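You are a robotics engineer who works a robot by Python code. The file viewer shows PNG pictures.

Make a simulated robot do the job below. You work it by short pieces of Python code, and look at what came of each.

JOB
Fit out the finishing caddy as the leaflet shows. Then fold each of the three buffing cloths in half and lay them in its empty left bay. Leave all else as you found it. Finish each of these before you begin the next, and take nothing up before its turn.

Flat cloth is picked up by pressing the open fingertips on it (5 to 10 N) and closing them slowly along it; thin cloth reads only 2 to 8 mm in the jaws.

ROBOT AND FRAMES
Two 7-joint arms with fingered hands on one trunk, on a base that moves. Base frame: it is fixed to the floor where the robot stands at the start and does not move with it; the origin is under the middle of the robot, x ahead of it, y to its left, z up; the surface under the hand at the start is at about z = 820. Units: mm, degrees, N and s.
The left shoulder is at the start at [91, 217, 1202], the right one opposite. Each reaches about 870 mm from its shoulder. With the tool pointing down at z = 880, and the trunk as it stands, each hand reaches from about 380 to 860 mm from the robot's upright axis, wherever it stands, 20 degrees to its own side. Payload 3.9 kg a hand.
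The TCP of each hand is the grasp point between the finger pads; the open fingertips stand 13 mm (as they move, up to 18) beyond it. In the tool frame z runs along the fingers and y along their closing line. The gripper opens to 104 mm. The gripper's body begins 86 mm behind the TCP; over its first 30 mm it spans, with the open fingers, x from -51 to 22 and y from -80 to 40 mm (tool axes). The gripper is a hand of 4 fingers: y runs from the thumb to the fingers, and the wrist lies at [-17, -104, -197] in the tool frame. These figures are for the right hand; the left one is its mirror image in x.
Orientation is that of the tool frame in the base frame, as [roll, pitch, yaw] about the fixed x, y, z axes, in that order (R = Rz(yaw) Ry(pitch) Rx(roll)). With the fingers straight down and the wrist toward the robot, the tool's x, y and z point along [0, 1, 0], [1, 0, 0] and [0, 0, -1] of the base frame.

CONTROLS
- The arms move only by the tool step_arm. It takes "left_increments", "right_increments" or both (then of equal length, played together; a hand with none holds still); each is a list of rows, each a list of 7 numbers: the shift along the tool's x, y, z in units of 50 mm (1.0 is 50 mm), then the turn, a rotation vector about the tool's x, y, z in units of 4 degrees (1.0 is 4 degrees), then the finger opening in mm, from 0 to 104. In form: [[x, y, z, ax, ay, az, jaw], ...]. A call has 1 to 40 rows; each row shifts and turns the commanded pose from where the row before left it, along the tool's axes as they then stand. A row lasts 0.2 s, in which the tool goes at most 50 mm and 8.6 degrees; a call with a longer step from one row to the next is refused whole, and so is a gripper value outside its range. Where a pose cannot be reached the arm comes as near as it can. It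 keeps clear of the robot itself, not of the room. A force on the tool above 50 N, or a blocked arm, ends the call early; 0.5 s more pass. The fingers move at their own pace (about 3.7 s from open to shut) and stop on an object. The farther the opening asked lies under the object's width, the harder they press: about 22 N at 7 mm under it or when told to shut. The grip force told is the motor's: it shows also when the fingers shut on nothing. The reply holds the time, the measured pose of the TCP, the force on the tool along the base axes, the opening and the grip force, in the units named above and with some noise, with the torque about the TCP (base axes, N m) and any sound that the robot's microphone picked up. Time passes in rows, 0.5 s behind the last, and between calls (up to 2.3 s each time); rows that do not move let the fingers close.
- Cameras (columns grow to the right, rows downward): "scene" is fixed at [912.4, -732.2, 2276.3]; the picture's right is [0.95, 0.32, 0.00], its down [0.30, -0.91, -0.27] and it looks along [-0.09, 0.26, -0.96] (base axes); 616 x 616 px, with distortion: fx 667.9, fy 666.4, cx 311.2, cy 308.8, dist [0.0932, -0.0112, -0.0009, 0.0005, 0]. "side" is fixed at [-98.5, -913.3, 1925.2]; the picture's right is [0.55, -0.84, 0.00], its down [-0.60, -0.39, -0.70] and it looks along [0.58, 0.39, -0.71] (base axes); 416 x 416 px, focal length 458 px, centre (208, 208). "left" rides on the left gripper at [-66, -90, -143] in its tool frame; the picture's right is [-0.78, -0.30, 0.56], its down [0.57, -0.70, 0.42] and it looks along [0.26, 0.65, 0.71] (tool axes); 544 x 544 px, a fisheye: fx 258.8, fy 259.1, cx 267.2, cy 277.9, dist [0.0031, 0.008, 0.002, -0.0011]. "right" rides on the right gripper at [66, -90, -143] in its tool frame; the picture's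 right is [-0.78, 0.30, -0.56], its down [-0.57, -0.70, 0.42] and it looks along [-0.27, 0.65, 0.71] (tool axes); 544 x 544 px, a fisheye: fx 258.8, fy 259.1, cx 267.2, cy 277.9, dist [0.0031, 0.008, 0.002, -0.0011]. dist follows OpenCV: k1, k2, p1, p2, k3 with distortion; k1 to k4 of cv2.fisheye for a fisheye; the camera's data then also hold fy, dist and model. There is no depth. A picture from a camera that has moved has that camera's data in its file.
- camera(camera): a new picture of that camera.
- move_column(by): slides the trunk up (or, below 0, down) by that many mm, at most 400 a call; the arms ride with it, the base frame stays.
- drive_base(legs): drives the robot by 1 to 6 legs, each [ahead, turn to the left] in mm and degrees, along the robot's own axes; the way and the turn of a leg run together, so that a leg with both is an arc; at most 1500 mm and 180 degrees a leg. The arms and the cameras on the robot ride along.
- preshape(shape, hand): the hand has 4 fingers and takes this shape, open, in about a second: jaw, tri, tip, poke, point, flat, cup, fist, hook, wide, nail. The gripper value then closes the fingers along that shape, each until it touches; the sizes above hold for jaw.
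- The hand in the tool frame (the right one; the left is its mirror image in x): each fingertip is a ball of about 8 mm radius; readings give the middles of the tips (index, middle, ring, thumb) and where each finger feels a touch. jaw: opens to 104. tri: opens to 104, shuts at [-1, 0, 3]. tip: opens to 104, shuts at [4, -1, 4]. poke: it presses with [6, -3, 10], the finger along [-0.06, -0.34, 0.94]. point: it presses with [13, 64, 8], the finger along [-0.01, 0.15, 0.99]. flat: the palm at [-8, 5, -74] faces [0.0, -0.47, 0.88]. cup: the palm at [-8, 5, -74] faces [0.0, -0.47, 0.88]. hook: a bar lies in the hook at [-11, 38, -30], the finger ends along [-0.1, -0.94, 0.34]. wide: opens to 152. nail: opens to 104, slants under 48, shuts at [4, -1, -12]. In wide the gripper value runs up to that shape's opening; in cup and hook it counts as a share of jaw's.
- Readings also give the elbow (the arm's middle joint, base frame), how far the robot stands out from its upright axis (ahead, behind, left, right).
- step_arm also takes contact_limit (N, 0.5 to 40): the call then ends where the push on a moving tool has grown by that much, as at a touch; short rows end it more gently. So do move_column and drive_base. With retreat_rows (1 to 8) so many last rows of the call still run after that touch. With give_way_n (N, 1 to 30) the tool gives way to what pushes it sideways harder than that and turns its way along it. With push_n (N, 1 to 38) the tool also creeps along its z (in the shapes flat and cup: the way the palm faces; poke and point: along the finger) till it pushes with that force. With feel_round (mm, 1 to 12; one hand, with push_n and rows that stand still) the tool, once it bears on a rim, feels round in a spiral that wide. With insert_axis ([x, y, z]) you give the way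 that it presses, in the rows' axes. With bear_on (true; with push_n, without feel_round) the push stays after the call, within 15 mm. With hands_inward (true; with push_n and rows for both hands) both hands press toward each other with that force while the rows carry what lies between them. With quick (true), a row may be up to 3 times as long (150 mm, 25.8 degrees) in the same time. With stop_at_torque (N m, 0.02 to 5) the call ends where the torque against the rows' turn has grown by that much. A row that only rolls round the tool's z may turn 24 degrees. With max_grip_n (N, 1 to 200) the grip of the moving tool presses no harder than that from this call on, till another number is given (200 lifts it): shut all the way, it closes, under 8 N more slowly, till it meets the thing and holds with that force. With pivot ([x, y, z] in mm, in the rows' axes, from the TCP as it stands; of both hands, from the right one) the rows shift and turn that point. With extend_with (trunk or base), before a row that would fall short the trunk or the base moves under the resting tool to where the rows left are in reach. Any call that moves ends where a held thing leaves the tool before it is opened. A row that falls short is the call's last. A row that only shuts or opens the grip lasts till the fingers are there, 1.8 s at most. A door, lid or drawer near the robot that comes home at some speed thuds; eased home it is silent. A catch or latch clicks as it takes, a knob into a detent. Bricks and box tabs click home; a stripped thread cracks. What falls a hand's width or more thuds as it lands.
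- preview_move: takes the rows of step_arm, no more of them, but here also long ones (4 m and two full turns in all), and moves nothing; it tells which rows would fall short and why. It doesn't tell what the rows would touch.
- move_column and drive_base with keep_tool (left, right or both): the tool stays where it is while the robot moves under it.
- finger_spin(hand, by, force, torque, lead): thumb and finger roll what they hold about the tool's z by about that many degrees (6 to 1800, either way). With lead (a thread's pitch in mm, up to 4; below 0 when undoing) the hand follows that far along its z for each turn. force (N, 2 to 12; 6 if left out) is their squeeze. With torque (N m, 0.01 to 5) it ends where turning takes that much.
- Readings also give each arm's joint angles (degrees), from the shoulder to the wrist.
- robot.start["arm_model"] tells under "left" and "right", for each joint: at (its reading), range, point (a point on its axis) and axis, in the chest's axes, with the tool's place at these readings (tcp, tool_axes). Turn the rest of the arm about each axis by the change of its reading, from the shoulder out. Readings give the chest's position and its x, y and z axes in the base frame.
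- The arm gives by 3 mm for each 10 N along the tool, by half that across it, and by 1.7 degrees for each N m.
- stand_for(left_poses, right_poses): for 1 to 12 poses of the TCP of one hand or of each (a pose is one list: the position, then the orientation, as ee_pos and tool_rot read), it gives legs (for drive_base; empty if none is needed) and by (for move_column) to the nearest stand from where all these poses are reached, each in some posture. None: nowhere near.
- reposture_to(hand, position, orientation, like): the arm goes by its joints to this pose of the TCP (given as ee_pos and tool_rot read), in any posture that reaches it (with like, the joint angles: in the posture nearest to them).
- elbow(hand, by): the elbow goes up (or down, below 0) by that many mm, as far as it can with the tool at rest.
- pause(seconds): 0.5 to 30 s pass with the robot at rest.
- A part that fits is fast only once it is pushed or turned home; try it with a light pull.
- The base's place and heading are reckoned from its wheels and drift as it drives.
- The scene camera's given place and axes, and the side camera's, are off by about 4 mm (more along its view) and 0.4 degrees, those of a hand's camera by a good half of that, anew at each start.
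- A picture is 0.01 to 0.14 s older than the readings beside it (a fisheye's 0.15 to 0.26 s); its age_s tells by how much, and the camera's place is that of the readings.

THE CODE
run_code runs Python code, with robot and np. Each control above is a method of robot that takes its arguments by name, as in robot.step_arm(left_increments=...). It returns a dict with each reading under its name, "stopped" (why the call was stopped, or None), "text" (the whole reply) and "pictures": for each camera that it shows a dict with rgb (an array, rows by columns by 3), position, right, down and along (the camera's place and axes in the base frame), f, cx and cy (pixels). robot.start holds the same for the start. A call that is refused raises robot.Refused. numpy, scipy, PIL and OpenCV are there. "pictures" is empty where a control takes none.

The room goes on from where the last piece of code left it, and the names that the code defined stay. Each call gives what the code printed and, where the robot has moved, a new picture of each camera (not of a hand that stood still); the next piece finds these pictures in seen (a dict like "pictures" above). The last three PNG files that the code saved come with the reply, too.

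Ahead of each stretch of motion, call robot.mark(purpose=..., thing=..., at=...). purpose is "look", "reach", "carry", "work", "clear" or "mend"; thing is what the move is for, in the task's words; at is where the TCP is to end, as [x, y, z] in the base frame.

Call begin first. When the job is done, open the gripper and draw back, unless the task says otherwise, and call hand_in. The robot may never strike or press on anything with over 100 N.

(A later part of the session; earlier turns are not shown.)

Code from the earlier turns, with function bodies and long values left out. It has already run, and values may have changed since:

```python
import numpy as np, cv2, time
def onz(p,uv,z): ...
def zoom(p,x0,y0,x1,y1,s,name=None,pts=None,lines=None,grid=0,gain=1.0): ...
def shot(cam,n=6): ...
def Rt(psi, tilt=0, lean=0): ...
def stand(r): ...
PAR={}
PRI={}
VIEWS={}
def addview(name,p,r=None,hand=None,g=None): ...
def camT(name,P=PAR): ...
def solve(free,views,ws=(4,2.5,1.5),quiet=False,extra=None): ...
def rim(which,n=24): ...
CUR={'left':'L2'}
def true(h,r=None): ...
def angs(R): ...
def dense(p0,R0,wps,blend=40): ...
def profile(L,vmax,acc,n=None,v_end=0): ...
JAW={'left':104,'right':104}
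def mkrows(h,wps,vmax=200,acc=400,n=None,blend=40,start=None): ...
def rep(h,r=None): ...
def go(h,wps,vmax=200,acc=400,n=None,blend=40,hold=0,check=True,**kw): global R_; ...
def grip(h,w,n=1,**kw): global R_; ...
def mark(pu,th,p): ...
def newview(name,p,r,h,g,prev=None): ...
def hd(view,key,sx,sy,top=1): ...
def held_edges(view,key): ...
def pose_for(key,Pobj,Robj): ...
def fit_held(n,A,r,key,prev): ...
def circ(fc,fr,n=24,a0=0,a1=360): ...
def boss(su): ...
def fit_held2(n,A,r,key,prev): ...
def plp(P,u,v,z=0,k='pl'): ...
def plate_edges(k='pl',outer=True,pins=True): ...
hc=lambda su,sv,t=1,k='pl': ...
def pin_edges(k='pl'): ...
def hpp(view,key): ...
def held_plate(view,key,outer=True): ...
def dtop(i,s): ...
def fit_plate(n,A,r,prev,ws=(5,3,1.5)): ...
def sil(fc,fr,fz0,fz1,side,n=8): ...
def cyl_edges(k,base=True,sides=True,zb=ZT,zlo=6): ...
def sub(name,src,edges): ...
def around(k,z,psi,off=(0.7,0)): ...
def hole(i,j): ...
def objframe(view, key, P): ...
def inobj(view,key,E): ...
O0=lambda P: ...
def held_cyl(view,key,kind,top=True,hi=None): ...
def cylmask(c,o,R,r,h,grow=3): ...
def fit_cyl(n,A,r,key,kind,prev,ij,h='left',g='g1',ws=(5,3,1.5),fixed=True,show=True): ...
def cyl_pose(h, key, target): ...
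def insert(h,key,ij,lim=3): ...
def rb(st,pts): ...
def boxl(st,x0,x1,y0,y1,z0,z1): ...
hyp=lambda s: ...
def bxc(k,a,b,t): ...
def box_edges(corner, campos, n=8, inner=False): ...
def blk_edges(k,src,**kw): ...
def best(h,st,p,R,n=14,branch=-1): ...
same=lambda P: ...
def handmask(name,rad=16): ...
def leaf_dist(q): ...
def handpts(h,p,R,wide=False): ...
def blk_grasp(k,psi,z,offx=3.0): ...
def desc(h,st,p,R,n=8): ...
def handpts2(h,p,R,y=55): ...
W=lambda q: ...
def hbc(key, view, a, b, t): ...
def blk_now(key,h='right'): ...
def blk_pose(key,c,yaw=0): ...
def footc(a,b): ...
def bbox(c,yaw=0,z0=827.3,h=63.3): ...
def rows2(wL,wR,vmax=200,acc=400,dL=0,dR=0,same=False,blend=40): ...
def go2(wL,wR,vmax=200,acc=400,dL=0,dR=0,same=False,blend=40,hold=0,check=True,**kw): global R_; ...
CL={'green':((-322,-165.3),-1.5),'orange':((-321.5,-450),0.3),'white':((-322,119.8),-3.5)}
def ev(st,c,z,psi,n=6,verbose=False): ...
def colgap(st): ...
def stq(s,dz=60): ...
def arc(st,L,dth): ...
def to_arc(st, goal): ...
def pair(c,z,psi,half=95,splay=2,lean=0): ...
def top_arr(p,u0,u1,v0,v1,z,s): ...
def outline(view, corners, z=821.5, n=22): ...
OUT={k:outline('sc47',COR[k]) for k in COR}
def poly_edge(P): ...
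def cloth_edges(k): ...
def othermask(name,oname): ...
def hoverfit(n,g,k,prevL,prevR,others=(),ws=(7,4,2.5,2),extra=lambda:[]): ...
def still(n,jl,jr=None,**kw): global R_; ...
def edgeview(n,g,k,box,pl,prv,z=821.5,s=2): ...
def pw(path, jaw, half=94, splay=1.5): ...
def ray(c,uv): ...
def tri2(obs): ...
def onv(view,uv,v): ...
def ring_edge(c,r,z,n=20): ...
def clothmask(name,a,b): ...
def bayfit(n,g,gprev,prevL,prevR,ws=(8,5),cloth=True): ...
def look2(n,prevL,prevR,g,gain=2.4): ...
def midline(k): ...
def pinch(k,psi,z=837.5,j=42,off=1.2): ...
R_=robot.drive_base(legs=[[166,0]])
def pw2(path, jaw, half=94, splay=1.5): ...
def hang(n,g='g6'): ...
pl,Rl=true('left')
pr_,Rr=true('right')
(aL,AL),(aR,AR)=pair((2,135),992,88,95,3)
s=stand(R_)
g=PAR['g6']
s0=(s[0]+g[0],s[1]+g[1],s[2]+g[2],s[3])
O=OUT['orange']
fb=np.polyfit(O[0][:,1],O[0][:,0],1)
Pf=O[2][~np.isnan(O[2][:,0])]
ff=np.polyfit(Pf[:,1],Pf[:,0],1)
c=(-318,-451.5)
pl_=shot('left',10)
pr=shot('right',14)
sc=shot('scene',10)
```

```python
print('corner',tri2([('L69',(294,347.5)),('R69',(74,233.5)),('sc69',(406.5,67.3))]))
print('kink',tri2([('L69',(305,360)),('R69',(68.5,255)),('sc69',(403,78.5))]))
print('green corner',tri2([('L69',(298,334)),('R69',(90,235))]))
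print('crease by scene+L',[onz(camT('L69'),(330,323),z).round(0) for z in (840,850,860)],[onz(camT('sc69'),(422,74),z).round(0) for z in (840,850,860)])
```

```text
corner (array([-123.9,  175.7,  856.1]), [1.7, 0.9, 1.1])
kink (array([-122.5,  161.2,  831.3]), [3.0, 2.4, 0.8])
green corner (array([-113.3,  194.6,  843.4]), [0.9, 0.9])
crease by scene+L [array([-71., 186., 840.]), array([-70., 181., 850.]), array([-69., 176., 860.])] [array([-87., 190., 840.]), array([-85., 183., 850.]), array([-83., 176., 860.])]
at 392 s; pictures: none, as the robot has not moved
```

```python
CL['orange']=((-321.6,-451.5),2.0)
(pL,RL),(pR,RR)=pair(CL['orange'][0],864,2.0,splay=1.5)
mark('reach','orange cloth',pL-[0,0,30])
R_=robot.drive_base(legs=[[-510,-25]]); print(stand(R_))
pl,Rl=true('left'); pr_,Rr=true('right'); print(pl,pr_,angs(Rl))
wL,wR=pw([((-305,-451),935,22,0,50),(CL['orange'][0],864,2.0)],42,half=95,splay=2)
go2(wL,wR,vmax=200,acc=400,same=True)
PAR['g7']=PAR['g6'].copy(); PRI['g7']=(PAR['g6'].copy(),np.array([8,8,.8]))
hoverfit(70,'g7','orange','L58','R58',ws=(12,8,5,3,2))
```

```text
(np.float64(-950.9611344350012), np.float64(-599.6181603806835), np.float64(27.050383535437472), np.float64(63.899999999999864))
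[-370.91121827 -424.12314466  992.88539292] [-201.34641533 -509.30681015  992.78929003] [62.88451156 -3.21715816 -0.10995889]
12 rows
t 398.8 left T [-324.4 -356.5  863.2] ang [ 2.28 -2.01  0.09] F [-0.6 -1.2  0.4] M [ 0.15 -0.03  0.09] w 41.8 gf 0.1 | stopped: None
    q [81.1, 23.5, -106.1, 70.7, 52.3, -30.8, 71.2] elbow [-722. -218. 1213.] chest z 1245.9
    >> left joints allow a turn about the tool's z of: [10.0, -40.0]
    >> right joints allow a turn about the tool's z of: [30.0, -230.0]
t 398.8 right T [-317.4 -546.   863.5] ang [2.09 1.75 0.22] F [ 0.8  0.3 -0.2] M [-0.03  0.08 -0.01] w 40.3 gf 0.0 | stopped: None
    q [12.3, 19.6, -20.4, 100.0, -4.6, -78.3, 51.2] elbow [-666. -799.  983.] chest z 1245.9
    >> left joints allow a turn about the tool's z of: [10.0, -40.0]
    >> right joints allow a turn about the tool's z of: [30.0, -230.0]
g7 [-1.56  1.9  -0.15] +- [1.8 2.8 0.2]
EL70 [ 3.18 -0.27  4.74 -0.01 -0.09  0.31] +- [1.8 1.8 0.4 0.2 0.2 0.2]
ER70 [-2.96  0.69 -2.98 -0.23  0.07 -0.21] +- [1.8 1.8 0.6 0.2 0.3 0.2]
rms 0.4
left [-320.1 -354.6  866.4] [ 2.41 -1.92 -0.39]
right [-316.7 -543.   864.6] [ 2.19  1.48 -0.22]
at 399 s; pictures: scene, right, left, side, a.png
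```

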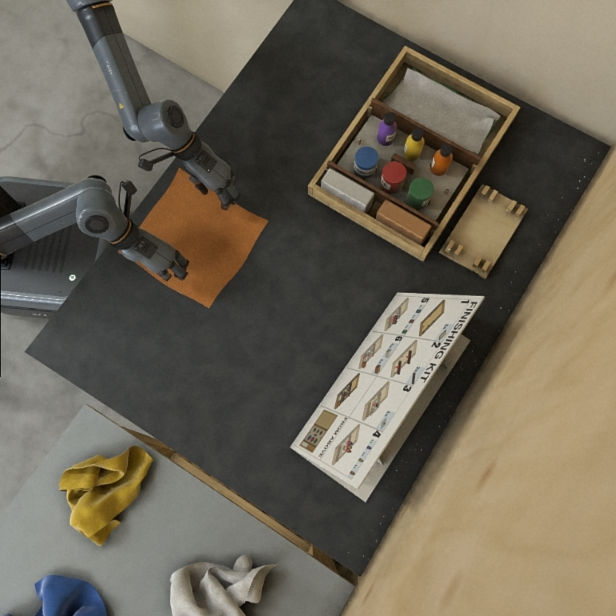

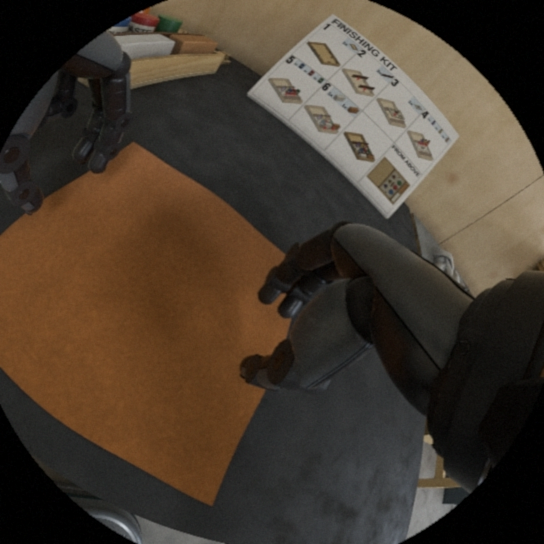

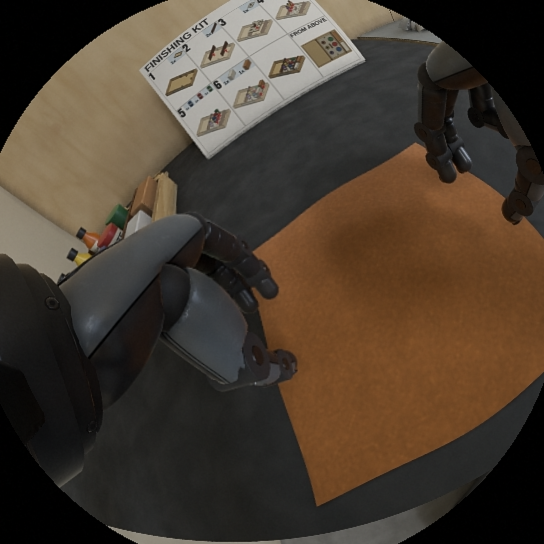

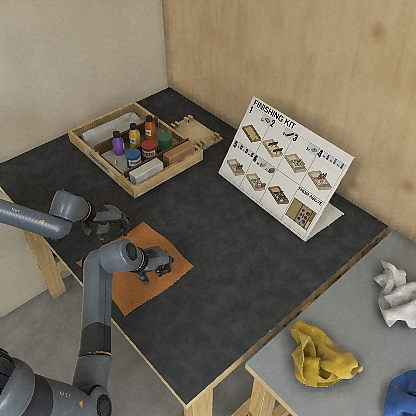

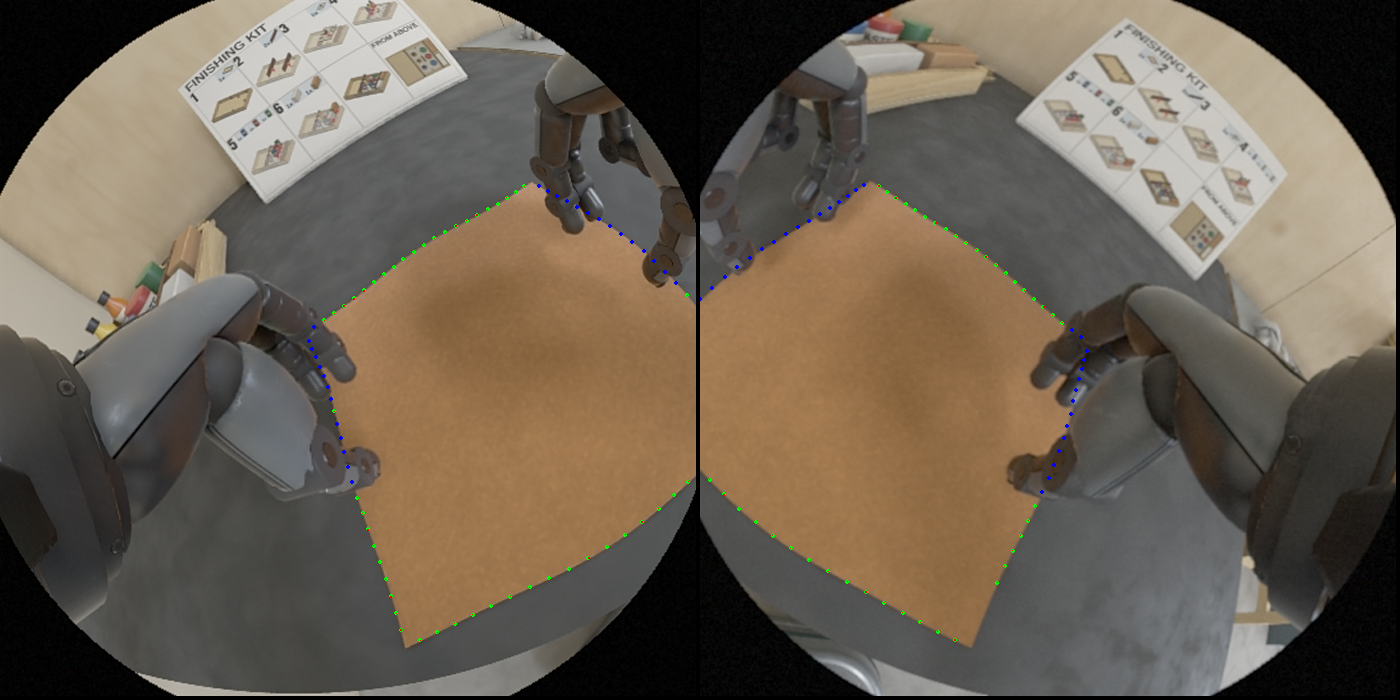

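```python
CL['orange']=((-321.6,-452.0),2.0)
pinch('orange',0,z=837.5,off=0.7)
edgeview(71,'g7','orange',(-470,-170,-600,-300),'L70','R70')
```

```text
4 rows
t 400.0 left T [-324.1 -356.   837.4] ang [ 1.81 -1.52 -0.09] F [-0.3 -1.   0.9] M [0.15 0.05 0.06] w 41.8 gf 0.0 | stopped: None
    q [77.9, 20.9, -106.5, 66.8, 50.1, -29.4, 71.0] elbow [-722. -226. 1193.] chest z 1245.9
    >> left joints allow a turn about the tool's z of: [10.0, -40.0]
    >> right joints allow a turn about the tool's z of: [40.0, -220.0]
t 400.0 right T [-317.7 -546.3  837.3] ang [1.79 1.78 0.08] F [ 0.5 -0.2 -0.2] M [0.04 0.04 0.03] w 40.3 gf 0.0 | stopped: None
    q [10.7, 19.2, -20.8, 97.1, -5.5, -74.3, 52.5] elbow [-675. -801.  980.] chest z 1245.9
    >> left joints allow a turn about the tool's z of: [10.0, -40.0]
    >> right joints allow a turn about the tool's z of: [40.0, -220.0]
t 402.5 left T [-321.5 -355.7  834.3] ang [ 2.01 -1.52 -0.49] F [ 0.4 -0.8  4.1] M [0.14 0.06 0.06] w 32.9 gf 0.0 | stopped: stopped in row 8 (left hand): the held thing left the tool; the commanded pose is now the measured one
    q [77.2, 20.2, -106.2, 65.4, 49.5, -29.0, 71.0] elbow [-722. -229. 1188.] chest z 1246.2
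    >> left_mean force: [-0.15, -0.86, 4.5]
    >> right_mean force: [2.07, -0.66, 5.22]
    >> left joints allow a turn about the tool's z of: [10.0, -40.0]
    >> right joints allow a turn about the tool's z of: [40.0, -180.0]
    >> stopped in row 8 (left hand): the held thing left the tool; the commanded pose is now the measured one
t 402.5 right T [-314.9 -546.4  835.4] ang [ 1.89  1.88 -0.72] F [ 0.6 -0.3  2.8] M [-0.05 -0.   -0.05] w 32.2 gf 0.0 | stopped: stopped in row 8 (left hand): the held thing left the tool; the commanded pose is now the measured one
    q [10.7, 19.2, -21.0, 96.5, -6.2, -73.0, 52.8] elbow [-675. -801.  980.] chest z 1246.2
    >> left_mean force: [-0.15, -0.86, 4.5]
    >> right_mean force: [2.07, -0.66, 5.22]
    >> left joints allow a turn about the tool's z of: [10.0, -40.0]
    >> right joints allow a turn about the tool's z of: [40.0, -180.0]
    >> stopped in row 8 (left hand): the held thing left the tool; the commanded pose is now the measured one
[[-9.3, 26.4, 3.6], [10.5, 24.1, 3.6], [30.0, -6.8, -53.3], [-0.1, -23.4, 2.1]] [[8.5, 24.3, 4.5], [-11.3, 22.9, 4.7], [-30.0, -6.8, -54.2], [0.0, -23.6, 3.0]]
left tips [[-294.7, -364.2, 831.2], [-297.7, -344.5, 830.7], [-344.8, -356.7, 832.0]]
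right tips [[-290.8, -537.0, 831.5], [-291.5, -556.8, 830.6], [-338.4, -547.1, 832.1]]
at 403 s; pictures: scene, right, left, side, a.png
```

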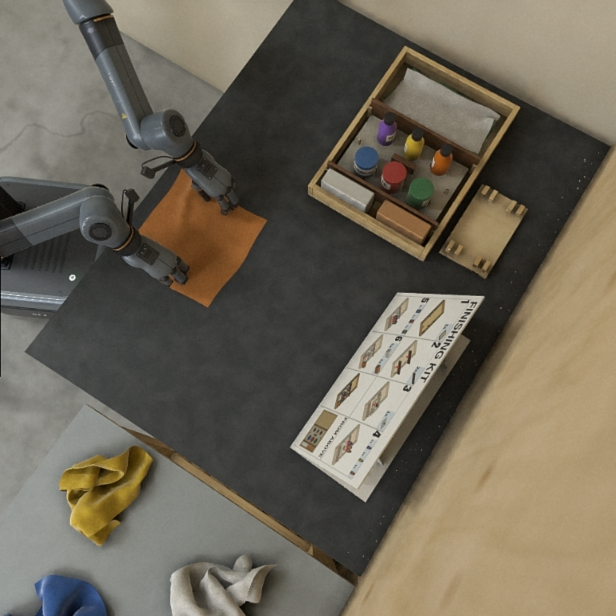

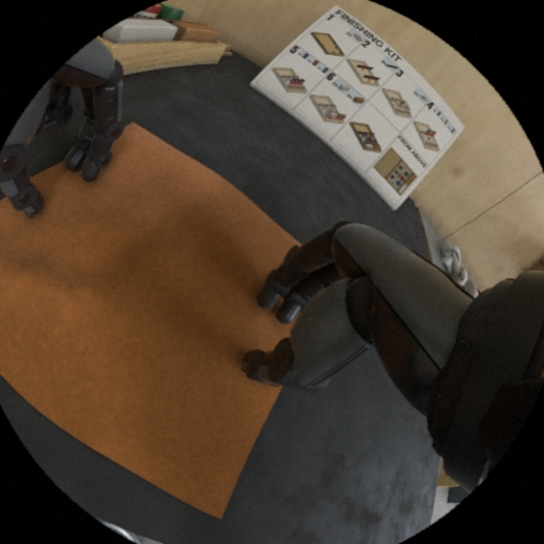

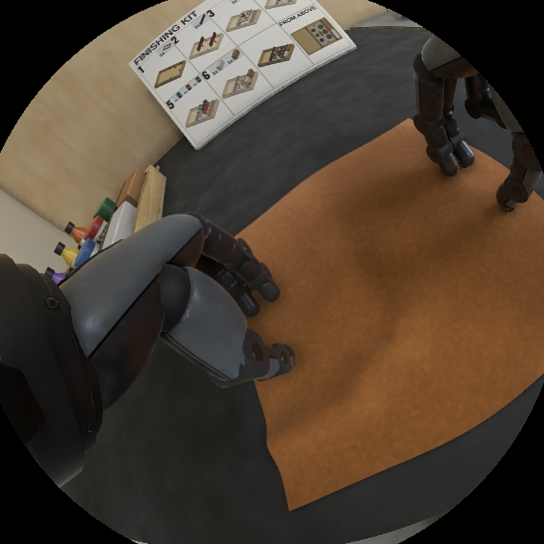

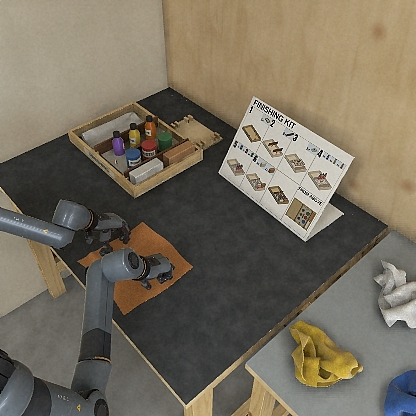

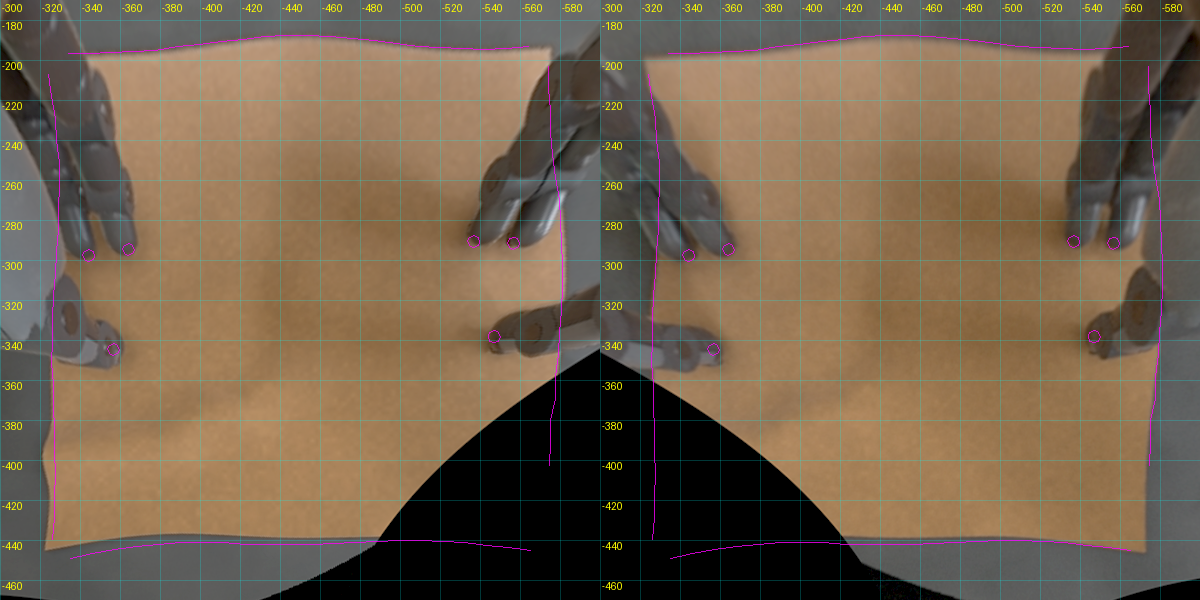

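```python
still(0,[34]*4+[28,24,20,16,12,8,4,0,0,0],push_n=7)
edgeview(72,'g7','orange',(-470,-170,-600,-300),'L70','R70')
```

```text
t 407.2 left T [-321.7 -356.6  832.6] ang [ 1.91 -1.62 -0.69] F [-0.7 -1.1  3.4] M [ 0.07 -0.05  0.06] w 5.5 gf 17.8 | stopped: stopped in row 11 (right hand): the held thing left the tool; the commanded pose is now the measured one
    q [76.7, 20.1, -106.0, 65.1, 48.8, -28.8, 71.1] elbow [-723. -229. 1186.] chest z 1246.1
    >> left_mean force: [0.39, -0.9, 6.26]
    >> right_mean force: [0.46, -0.52, 6.24]
    >> left joints allow a turn about the tool's z of: [10.0, -40.0]
    >> right joints allow a turn about the tool's z of: [40.0, -170.0]
    >> stopped in row 11 (right hand): the held thing left the tool; the commanded pose is now the measured one
t 407.2 right T [-314.  -544.9  834.2] ang [ 1.89  2.08 -0.92] F [ 1.1 -0.   1.1] M [ 0.01  0.02 -0.01] w 3.0 gf 16.0 | stopped: stopped in row 11 (right hand): the held thing left the tool; the commanded pose is now the measured one
    q [10.7, 19.0, -21.0, 96.1, -6.4, -72.5, 52.9] elbow [-675. -800.  979.] chest z 1246.1
    >> left_mean force: [0.39, -0.9, 6.26]
    >> right_mean force: [0.46, -0.52, 6.24]
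    >> left joints allow a turn about the tool's z of: [10.0, -40.0]
    >> right joints allow a turn about the tool's z of: [40.0, -170.0]
    >> stopped in row 11 (right hand): the held thing left the tool; the commanded pose is now the measured one
[[-7.9, 8.4, 3.1], [10.9, 5.2, 1.0], [29.8, -4.6, -63.9], [-0.5, -0.6, -0.8]] [[7.8, 7.6, 3.4], [-10.9, 5.5, 2.3], [-29.7, -7.2, -57.1], [0.8, -2.4, -0.2]]
left tips [[-313.0, -364.3, 829.9], [-316.8, -345.6, 831.4], [-322.3, -357.1, 833.4]]
right tips [[-306.6, -536.8, 831.2], [-308.1, -555.5, 831.6], [-316.4, -544.2, 834.4]]
at 407 s; pictures: scene, right, left, side, a.png
```

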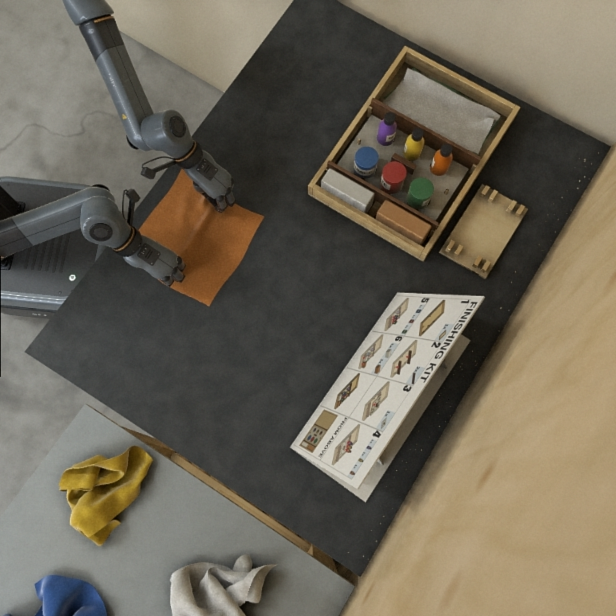

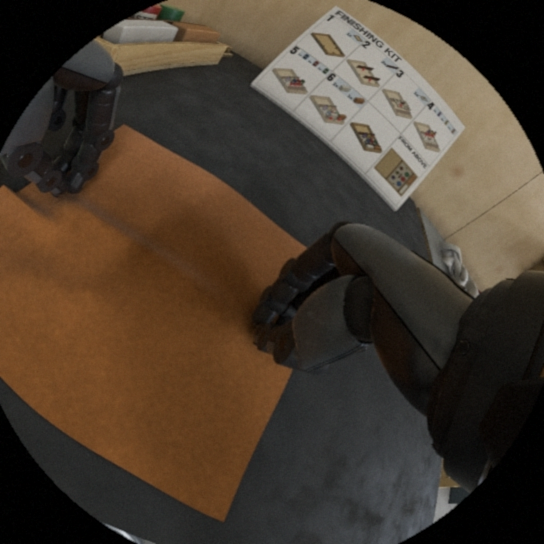

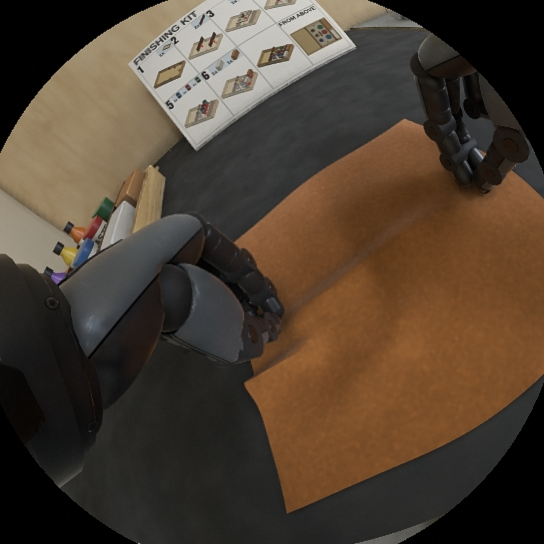

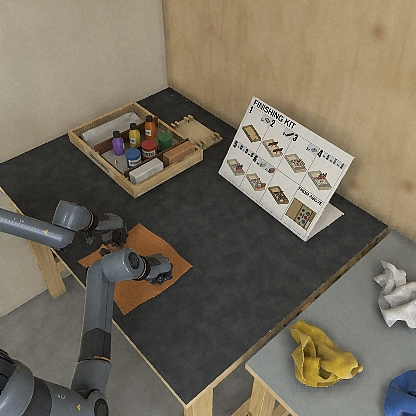

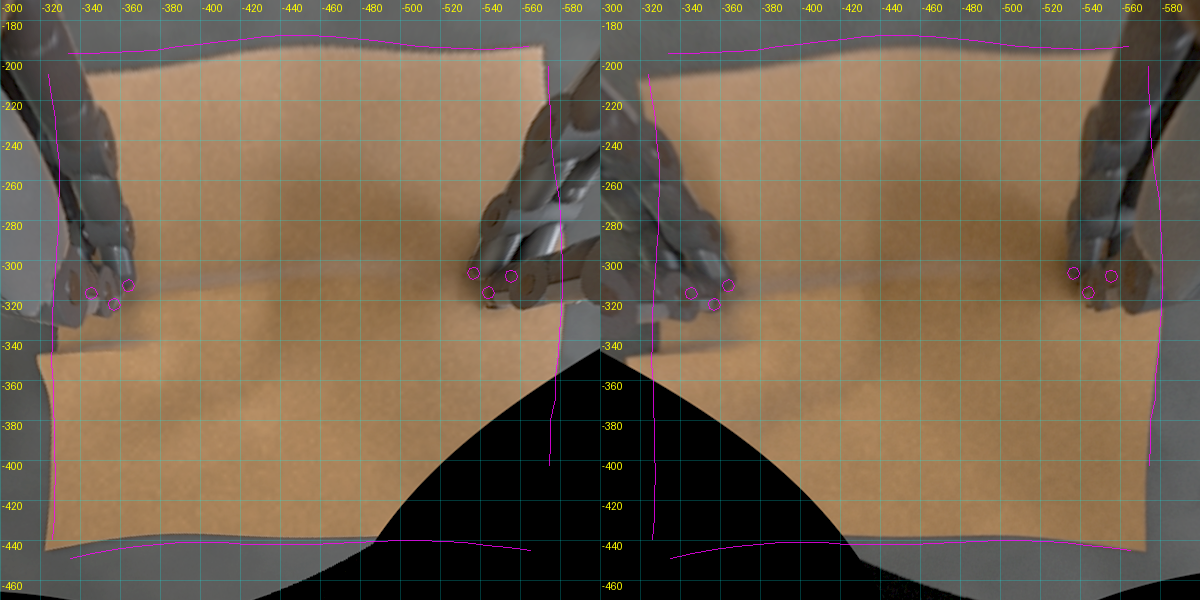

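```python
CUR['left']='L72'; CUR['right']='R72'
pl,Rl=true('left'); pr_,Rr=true('right')
tL=np.array([-326.5,-357.5,838.0]); tR_=np.array([-318.5,-546.5,838.0]); RL=Rt(2,-1.5,0); RR=Rt(2,1.5,0)
mark('mend','orange cloth',tL-[0,0,4])
go2([(pl+[0,0,18],RL,45,4)],[(pr_+[0,0,16],RR,45,4)],vmax=40,acc=150,same=True,hold=0)
still(0,[45,45])
go2([(tL,RL,45)],[(tR_,RR,45)],vmax=40,acc=150,same=True)
still(6,45,push_n=9.5)
edgeview(73,'g7','orange',(-470,-170,-600,-300),'L70','R70')
```

```text
4 rows
t 408.5 left T [-321.4 -356.2  849.5] ang [ 1.91 -1.52  0.11] F [-0.7 -1.   0.6] M [ 0.12 -0.03  0.05] w 46.2 gf 0.2 | stopped: None
    q [78.8, 21.6, -105.4, 67.9, 51.9, -30.8, 69.3] elbow [-721. -224. 1199.] chest z 1246.2
    >> left joints allow a turn about the tool's z of: [10.0, -40.0]
    >> right joints allow a turn about the tool's z of: [30.0, -180.0]
t 408.5 right T [-314.3 -545.1  848.8] ang [ 1.89  1.58 -0.12] F [ 0.7  0.3 -0.4] M [-0.02  0.06 -0.02] w 44.0 gf 0.0 | stopped: None
    q [11.7, 19.0, -20.3, 97.7, -5.2, -75.7, 51.6] elbow [-671. -798.  981.] chest z 1246.2
    >> left joints allow a turn about the tool's z of: [10.0, -40.0]
    >> right joints allow a turn about the tool's z of: [30.0, -180.0]
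t 409.1 left T [-321.4 -356.3  849.4] ang [ 1.91 -1.52  0.11] F [-0.3 -1.1  0.5] M [0.15 0.01 0.06] w 46.2 gf 0.1 | stopped: None
    q [78.8, 21.6, -105.4, 67.8, 51.9, -30.8, 69.3] elbow [-721. -224. 1199.] chest z 1246.2
    >> left_mean force: [-0.7, -0.86, 0.55]
    >> right_mean force: [0.64, 0.07, -0.28]
    >> left joints allow a turn about the tool's z of: [10.0, -40.0]
    >> right joints allow a turn about the tool's z of: [30.0, -180.0]
t 409.1 right T [-314.  -545.   848.9] ang [ 1.89  1.58 -0.12] F [ 0.7  0.3 -0.3] M [-0.02  0.06 -0.02] w 44.0 gf 0.0 | stopped: None
    q [11.7, 19.1, -20.3, 97.7, -5.2, -75.7, 51.6] elbow [-671. -798.  981.] chest z 1246.2
    >> left_mean force: [-0.7, -0.86, 0.55]
    >> right_mean force: [0.64, 0.07, -0.28]
    >> left joints allow a turn about the tool's z of: [10.0, -40.0]
    >> right joints allow a turn about the tool's z of: [30.0, -180.0]
[[-9.9, 29.7, 4.7], [11.5, 30.8, 4.3], [29.3, -7.2, -54.7], [0.1, -31.6, 2.9]] [[9.6, 29.9, 4.4], [-11.4, 30.7, 4.3], [-29.4, -6.7, -54.7], [-0.1, -31.3, 2.9]]
3 rows
t 410.0 left T [-326.3 -358.1  838. ] ang [ 1.91 -1.52  0.11] F [-0.6 -1.2  0.9] M [ 0.15 -0.02  0.09] w 46.2 gf 0.1 | stopped: None
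    q [77.3, 21.3, -105.3, 67.5, 49.5, -30.5, 70.6] elbow [-724. -224. 1191.] chest z 1246.3
    >> left joints allow a turn about the tool's z of: [10.0, -40.0]
    >> right joints allow a turn about the tool's z of: [30.0, -180.0]
t 410.0 right T [-318.6 -546.6  837.9] ang [1.99 1.38 0.28] F [ 0.8  0.5 -0.1] M [-0.05  0.09 -0.02] w 44.0 gf 0.1 | stopped: None
    q [10.8, 18.9, -20.7, 97.1, -5.7, -74.8, 51.9] elbow [-674. -800.  979.] chest z 1246.3
    >> left joints allow a turn about the tool's z of: [10.0, -40.0]
    >> right joints allow a turn about the tool's z of: [30.0, -180.0]
t 411.4 left T [-326.5 -358.6  835.2] ang [ 1.81 -1.42  0.21] F [-0.1 -1.2 10.2] M [0.1  0.32 0.07] w 44.8 gf 0.0 | stopped: None
    q [77.0, 20.4, -105.4, 66.1, 50.5, -30.2, 69.5] elbow [-722. -228. 1188.] chest z 1246.1
    >> left_mean force: [-0.43, -0.92, 6.83]
    >> right_mean force: [1.8, -0.67, 6.53]
    >> left joints allow a turn about the tool's z of: [10.0, -40.0]
    >> right joints allow a turn about the tool's z of: [30.0, -170.0]
t 411.4 right T [-318.2 -546.4  835.3] ang [ 1.89  1.38 -0.42] F [ 2.4 -0.3  9.1] M [-0.09 -0.08 -0.04] w 45.5 gf 0.1 | stopped: None
    q [10.8, 18.7, -20.9, 96.2, -6.4, -73.6, 52.4] elbow [-675. -799.  979.] chest z 1246.1
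    >> left_mean force: [-0.43, -0.92, 6.83]
    >> right_mean force: [1.8, -0.67, 6.53]
    >> left joints allow a turn about the tool's z of: [10.0, -40.0]
    >> right joints allow a turn about the tool's z of: [30.0, -170.0]
[[-9.9, 29.7, 4.7], [11.5, 30.8, 4.3], [29.3, -7.2, -54.7], [0.0, -31.5, 2.9]] [[9.6, 29.9, 4.4], [-11.4, 30.7, 4.3], [-29.4, -6.7, -54.7], [-0.1, -31.3, 2.9]]
left tips [[-296.5, -367.7, 830.7], [-296.1, -346.2, 830.5], [-358.0, -359.7, 832.5]]
right tips [[-288.6, -535.7, 831.4], [-287.1, -556.7, 831.0], [-349.4, -547.5, 832.2]]
at 411 s; pictures: scene, right, left, side, a.png
```

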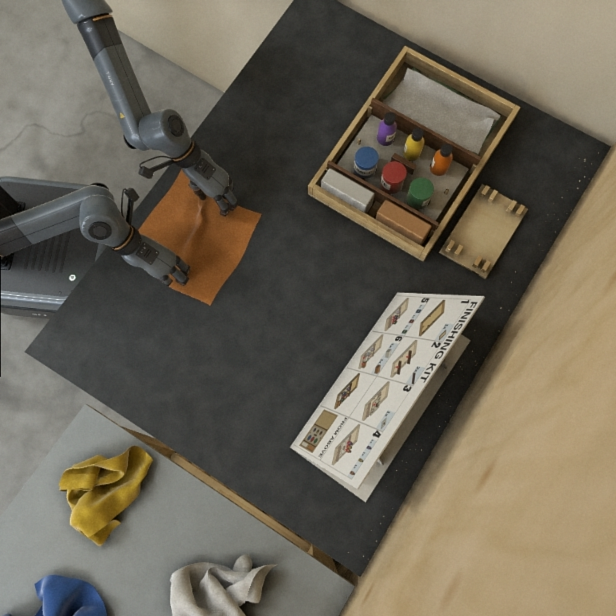

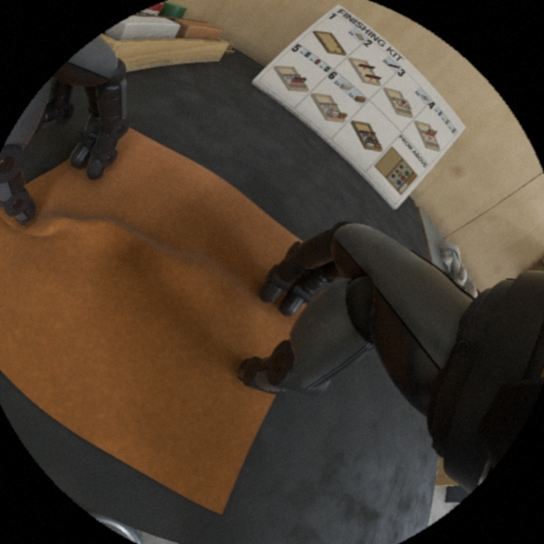

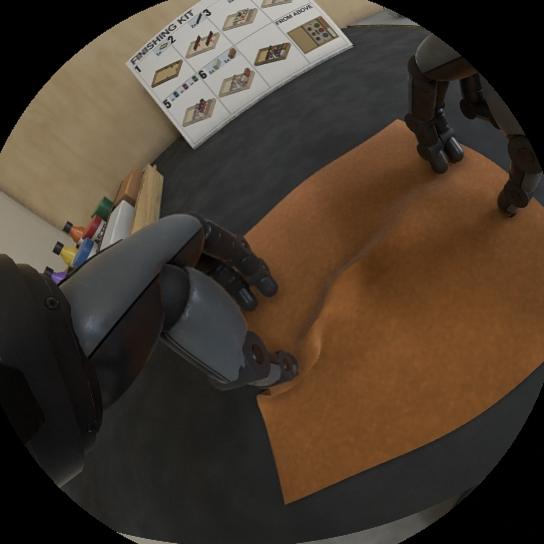

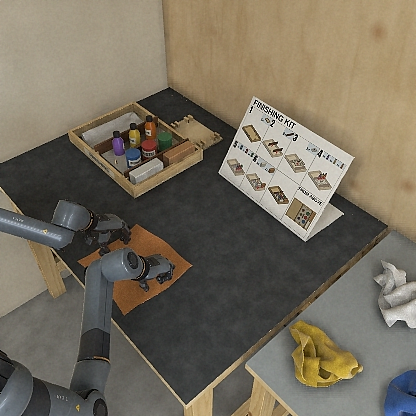

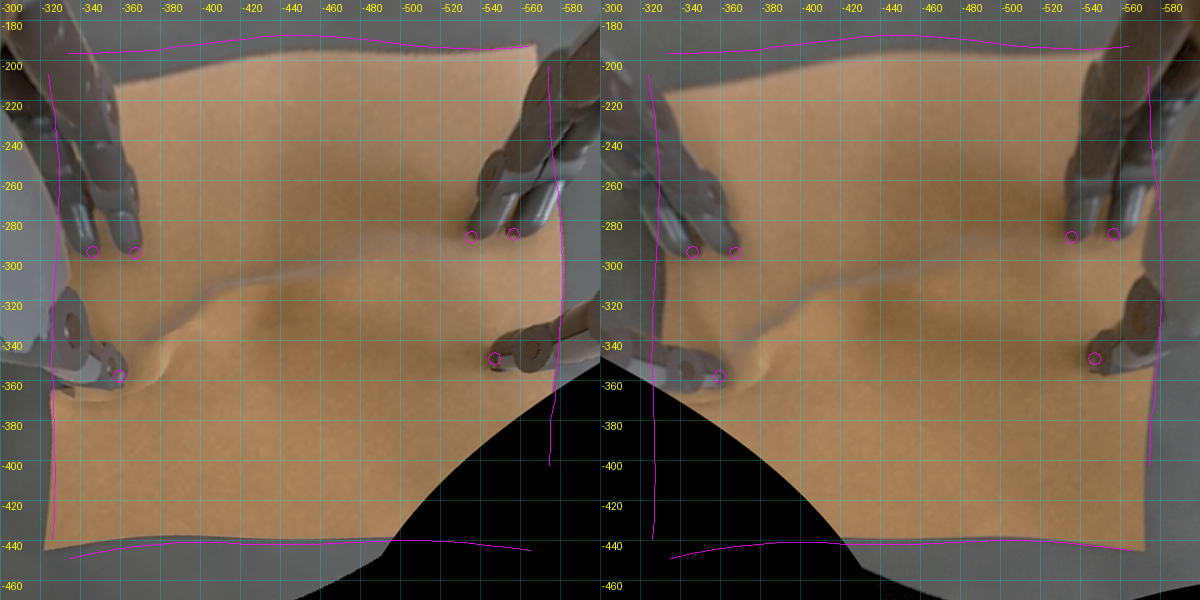

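```python
mark('work','orange cloth',true('right')[0])
R_=robot.step_arm(right_increments=[[0]*6+[j] for j in (45,45,41,37,33,29,25,21,17,13,9,5,0,0,0)],push_n=9.5); JAW['right']=0
rep('right'); print(R_['right_fingertips'])
edgeview(74,'g7','orange',(-470,-170,-600,-300),'L70','R70')
```

```text
t 415.1 right T [-317.1 -545.3  835.6] ang [ 1.99  1.68 -0.52] F [ 4.8  1.5 10.1] M [ 0.03 -0.07  0.02] w 7.4 gf 21.8 | stopped: None
    q [10.8, 18.7, -20.8, 96.2, -6.3, -73.3, 52.3] elbow [-675. -799.  979.] chest z 1246.1
    >> left_mean force: [-0.29, -1.3, 9.19]
    >> right_mean force: [4.29, -0.57, 9.5]
    >> right joints allow a turn about the tool's z of: [30.0, -170.0]
[[7.0, 13.8, 4.8], [-11.1, 10.2, 3.2], [-29.7, -3.4, -63.7], [1.1, -2.6, -1.0]]
left tips [[-296.9, -367.3, 830.9], [-296.5, -345.9, 830.8], [-358.4, -359.4, 832.6]]
right tips [[-303.5, -537.7, 831.2], [-306.5, -556.0, 832.2], [-319.7, -544.3, 836.6]]
at 415 s; pictures: scene, right, side, a.png
```

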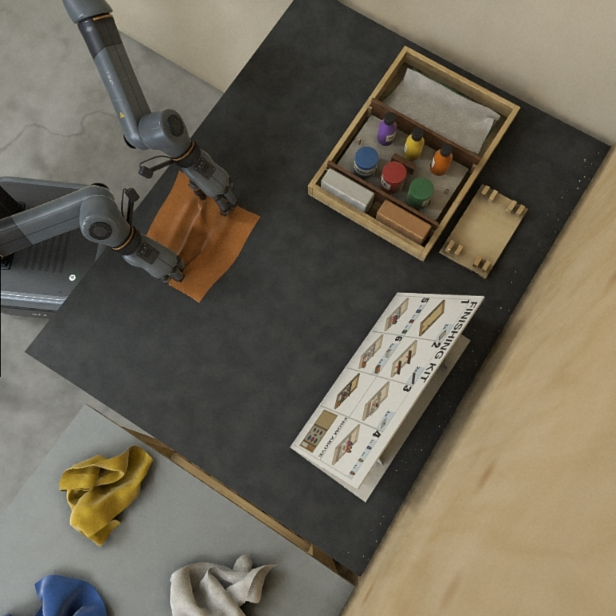

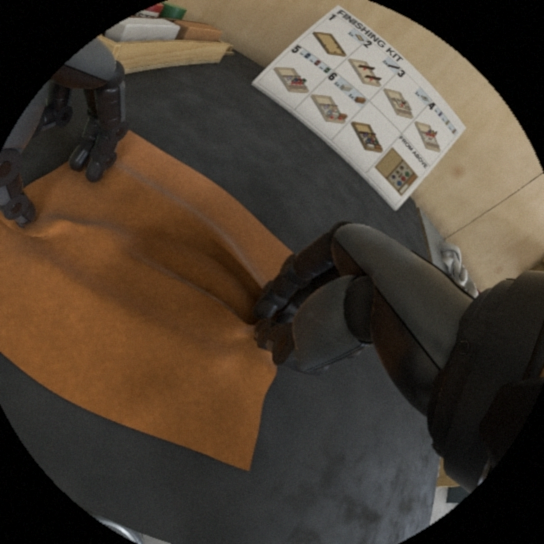

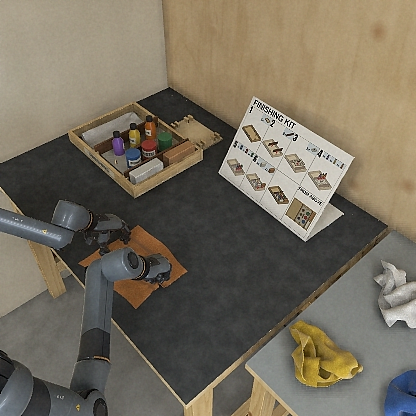

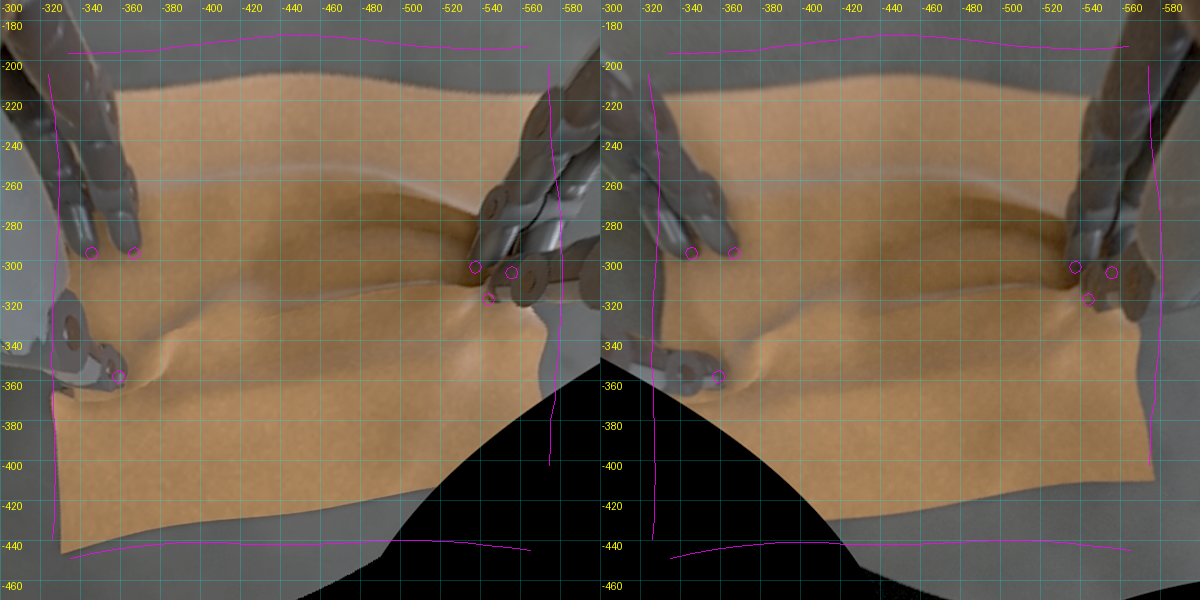

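```python
pl_=shot('left',8); pr=shot('right',10); sc=shot('scene',8)
newview('L75',pl_,R_,'left','g7','L70'); newview('R75',pr,R_,'right','g7','R70'); addview('sc75',sc,g='scene')
zoom(camT('L75'),240,110,544,430,3.3,'a.png',gain=1.7); zoom(camT('R75'),0,130,320,420,3.3,'b.png',gain=2.2); zoom(camT('sc75'),130,160,280,310,6,'c.png',gain=1.5)
```

```text
at 415 s; pictures: a.png, b.png, c.png
```

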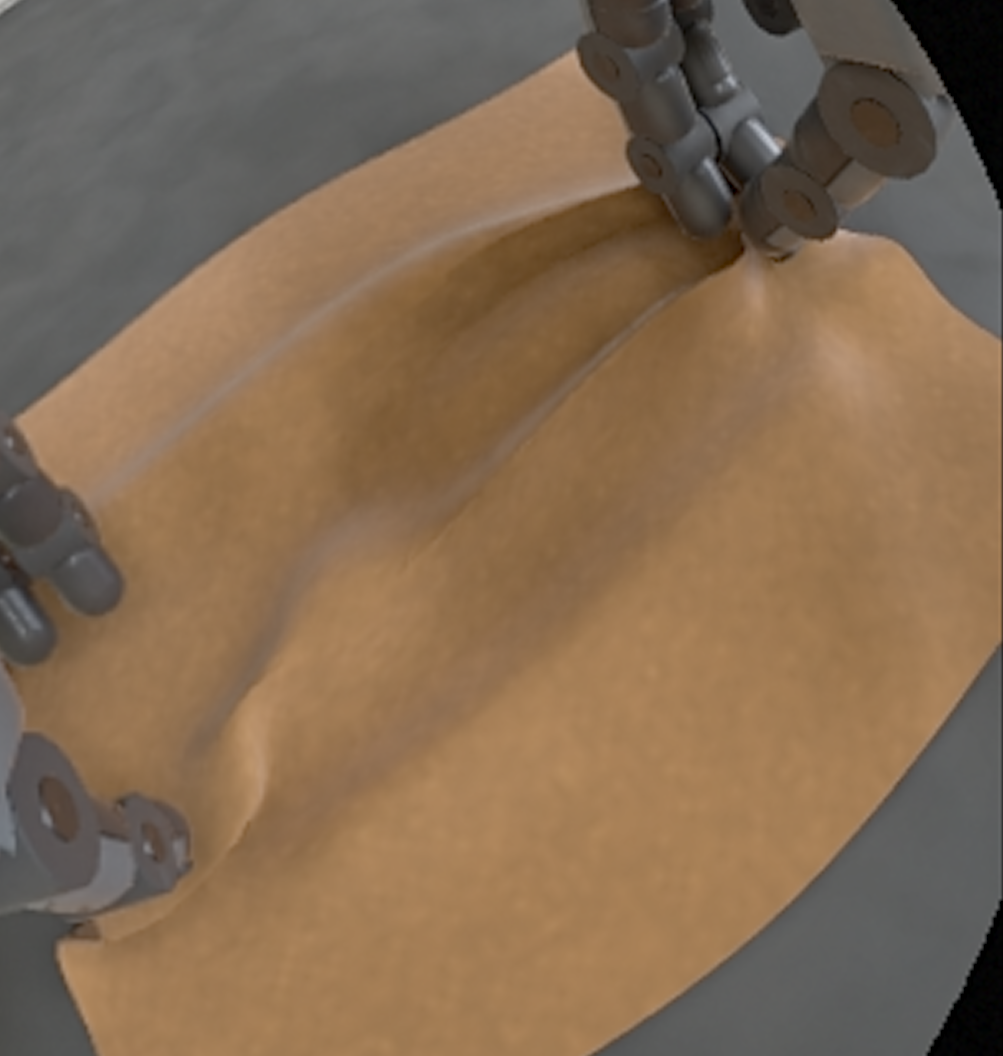

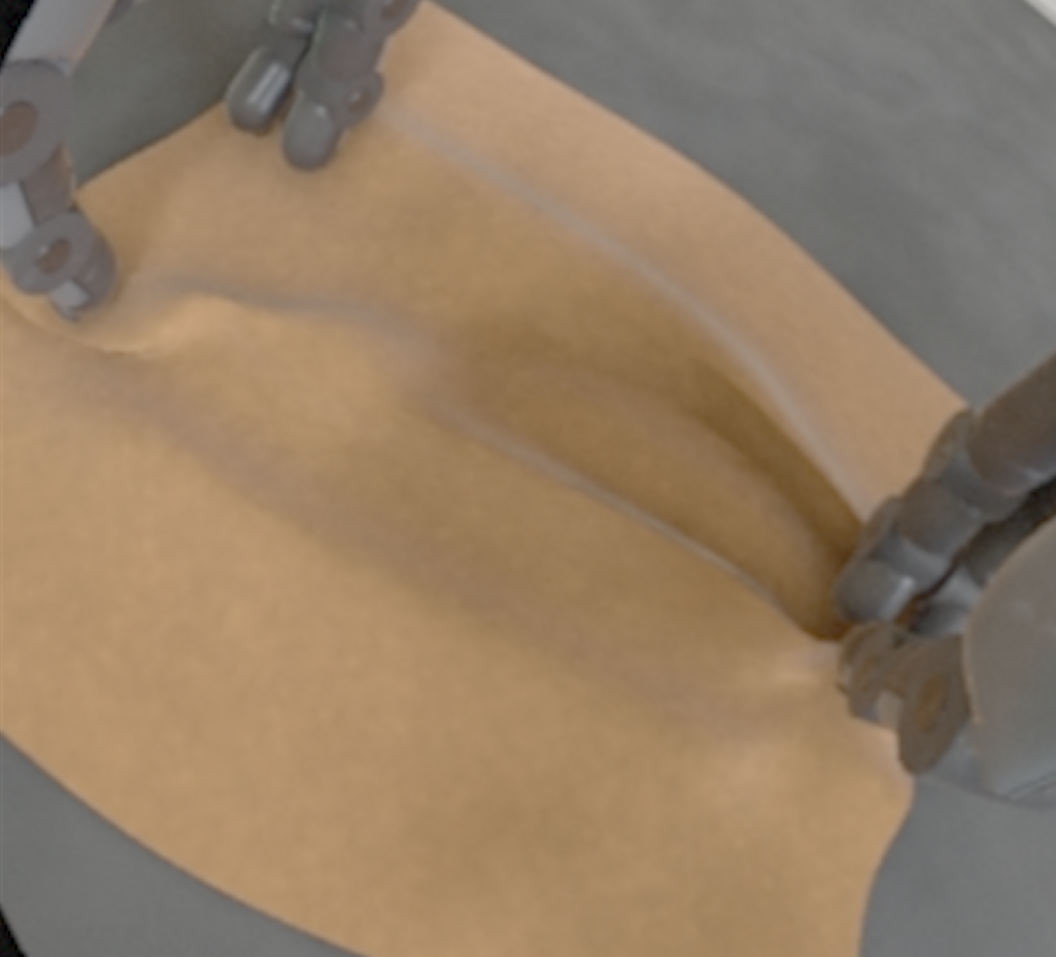

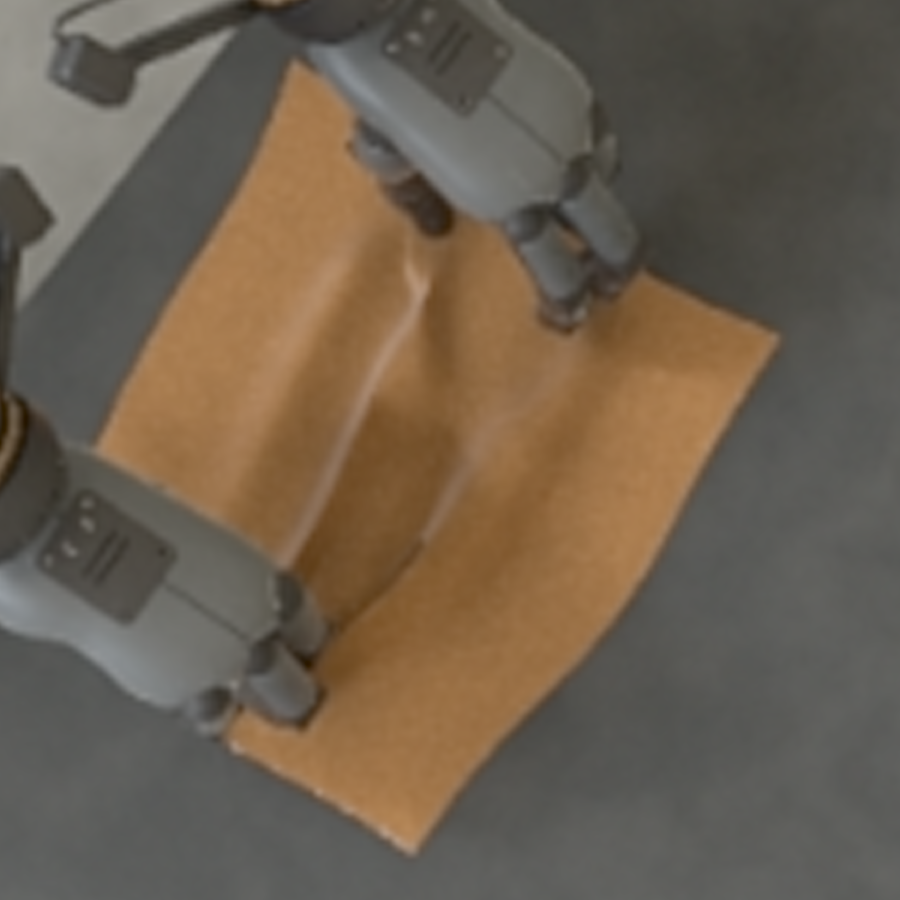

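```python
CUR['left']='L75'; CUR['right']='R75'
mark('mend','orange cloth',(-205,-357,835))
pl,Rl=true('left'); pr_,Rr=true('right'); RL=Rt(2,-1.5,0); RR=Rt(2,1.5,0)
R_=robot.step_arm(right_increments=[[0,0,-0.05,0,0,0,20],[0]*6+[20],[0]*6+[20]]); JAW['right']=20
pl,Rl=true('left'); pr_,Rr=true('right')
go2([(pl+[0,0,32],RL,45,12),((-238,-358,867),RL,14,14),((-238,-358,841),RL,14)],[(pr_+[0,0,32],RR,20,12),((-236,-545,867),RR,14,14),((-236,-545,841),RR,14)],vmax=110,acc=300,same=True)
edgeview(76,'g7','orange',(-470,-140,-600,-300),'L70','R70')
```

```text
left hand would fall short: row 6, 7, 8 (row 6: the arm is stretched; short by 5.0 mm and 0.0 degrees; the last pose is in reach with the trunk moved by -100.0 mm; with extend_with the robot looks for a place from which the rows are in reach)
left fingertips at the last pose, as now bent (base frame): [[611.0, -217.0, 828.0], [616.0, -196.0, 827.0], [584.0, -168.0, 885.0], [554.0, -194.0, 828.0]]
right fingertips at the last pose, as now bent (base frame): [[565.0, -381.0, 836.0], [559.0, -399.0, 836.0], [531.0, -414.0, 892.0], [527.0, -381.0, 837.0]]
Traceback (most recent call last):
  File "code163", line 6, in <module>
    go2([(pl+[0,0,32],RL,45,12),((-238,-358,867),RL,14,14),((-238,-358,841),RL,14)],[(pr_+[0,0,32],RR,20,12),((-236,-545,867),RR,14,14),((-236,-545,841),RR,14)],vmax=110,acc=300,same=True)
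    ~~~^^^^^^^^^^^^^^^^^^^^^^^^^^^^^^^^^^^^^^^^^^^^^^^^^^^^^^^^^^^^^^^^^^^^^^^^^^^^^^^^^^^^^^^^^^^^^^^^^^^^^^^^^^^^^^^^^^^^^^^^^^^^^^^^^^^^^^^^^^^^^^^^^^^^^^^^^^^^^^^^^^^^^^^^^^^^^^^^^^^^^
  File "code101", line 7, in go2
    if not pv['text'].startswith('every row'): print(pv['text']); raise SystemExit('not moved')
                                                                  ^^^^^^^^^^^^^^^^^^^^^^^^^^^^^
SystemExit: not moved
at 416 s; pictures: scene, right, side
```

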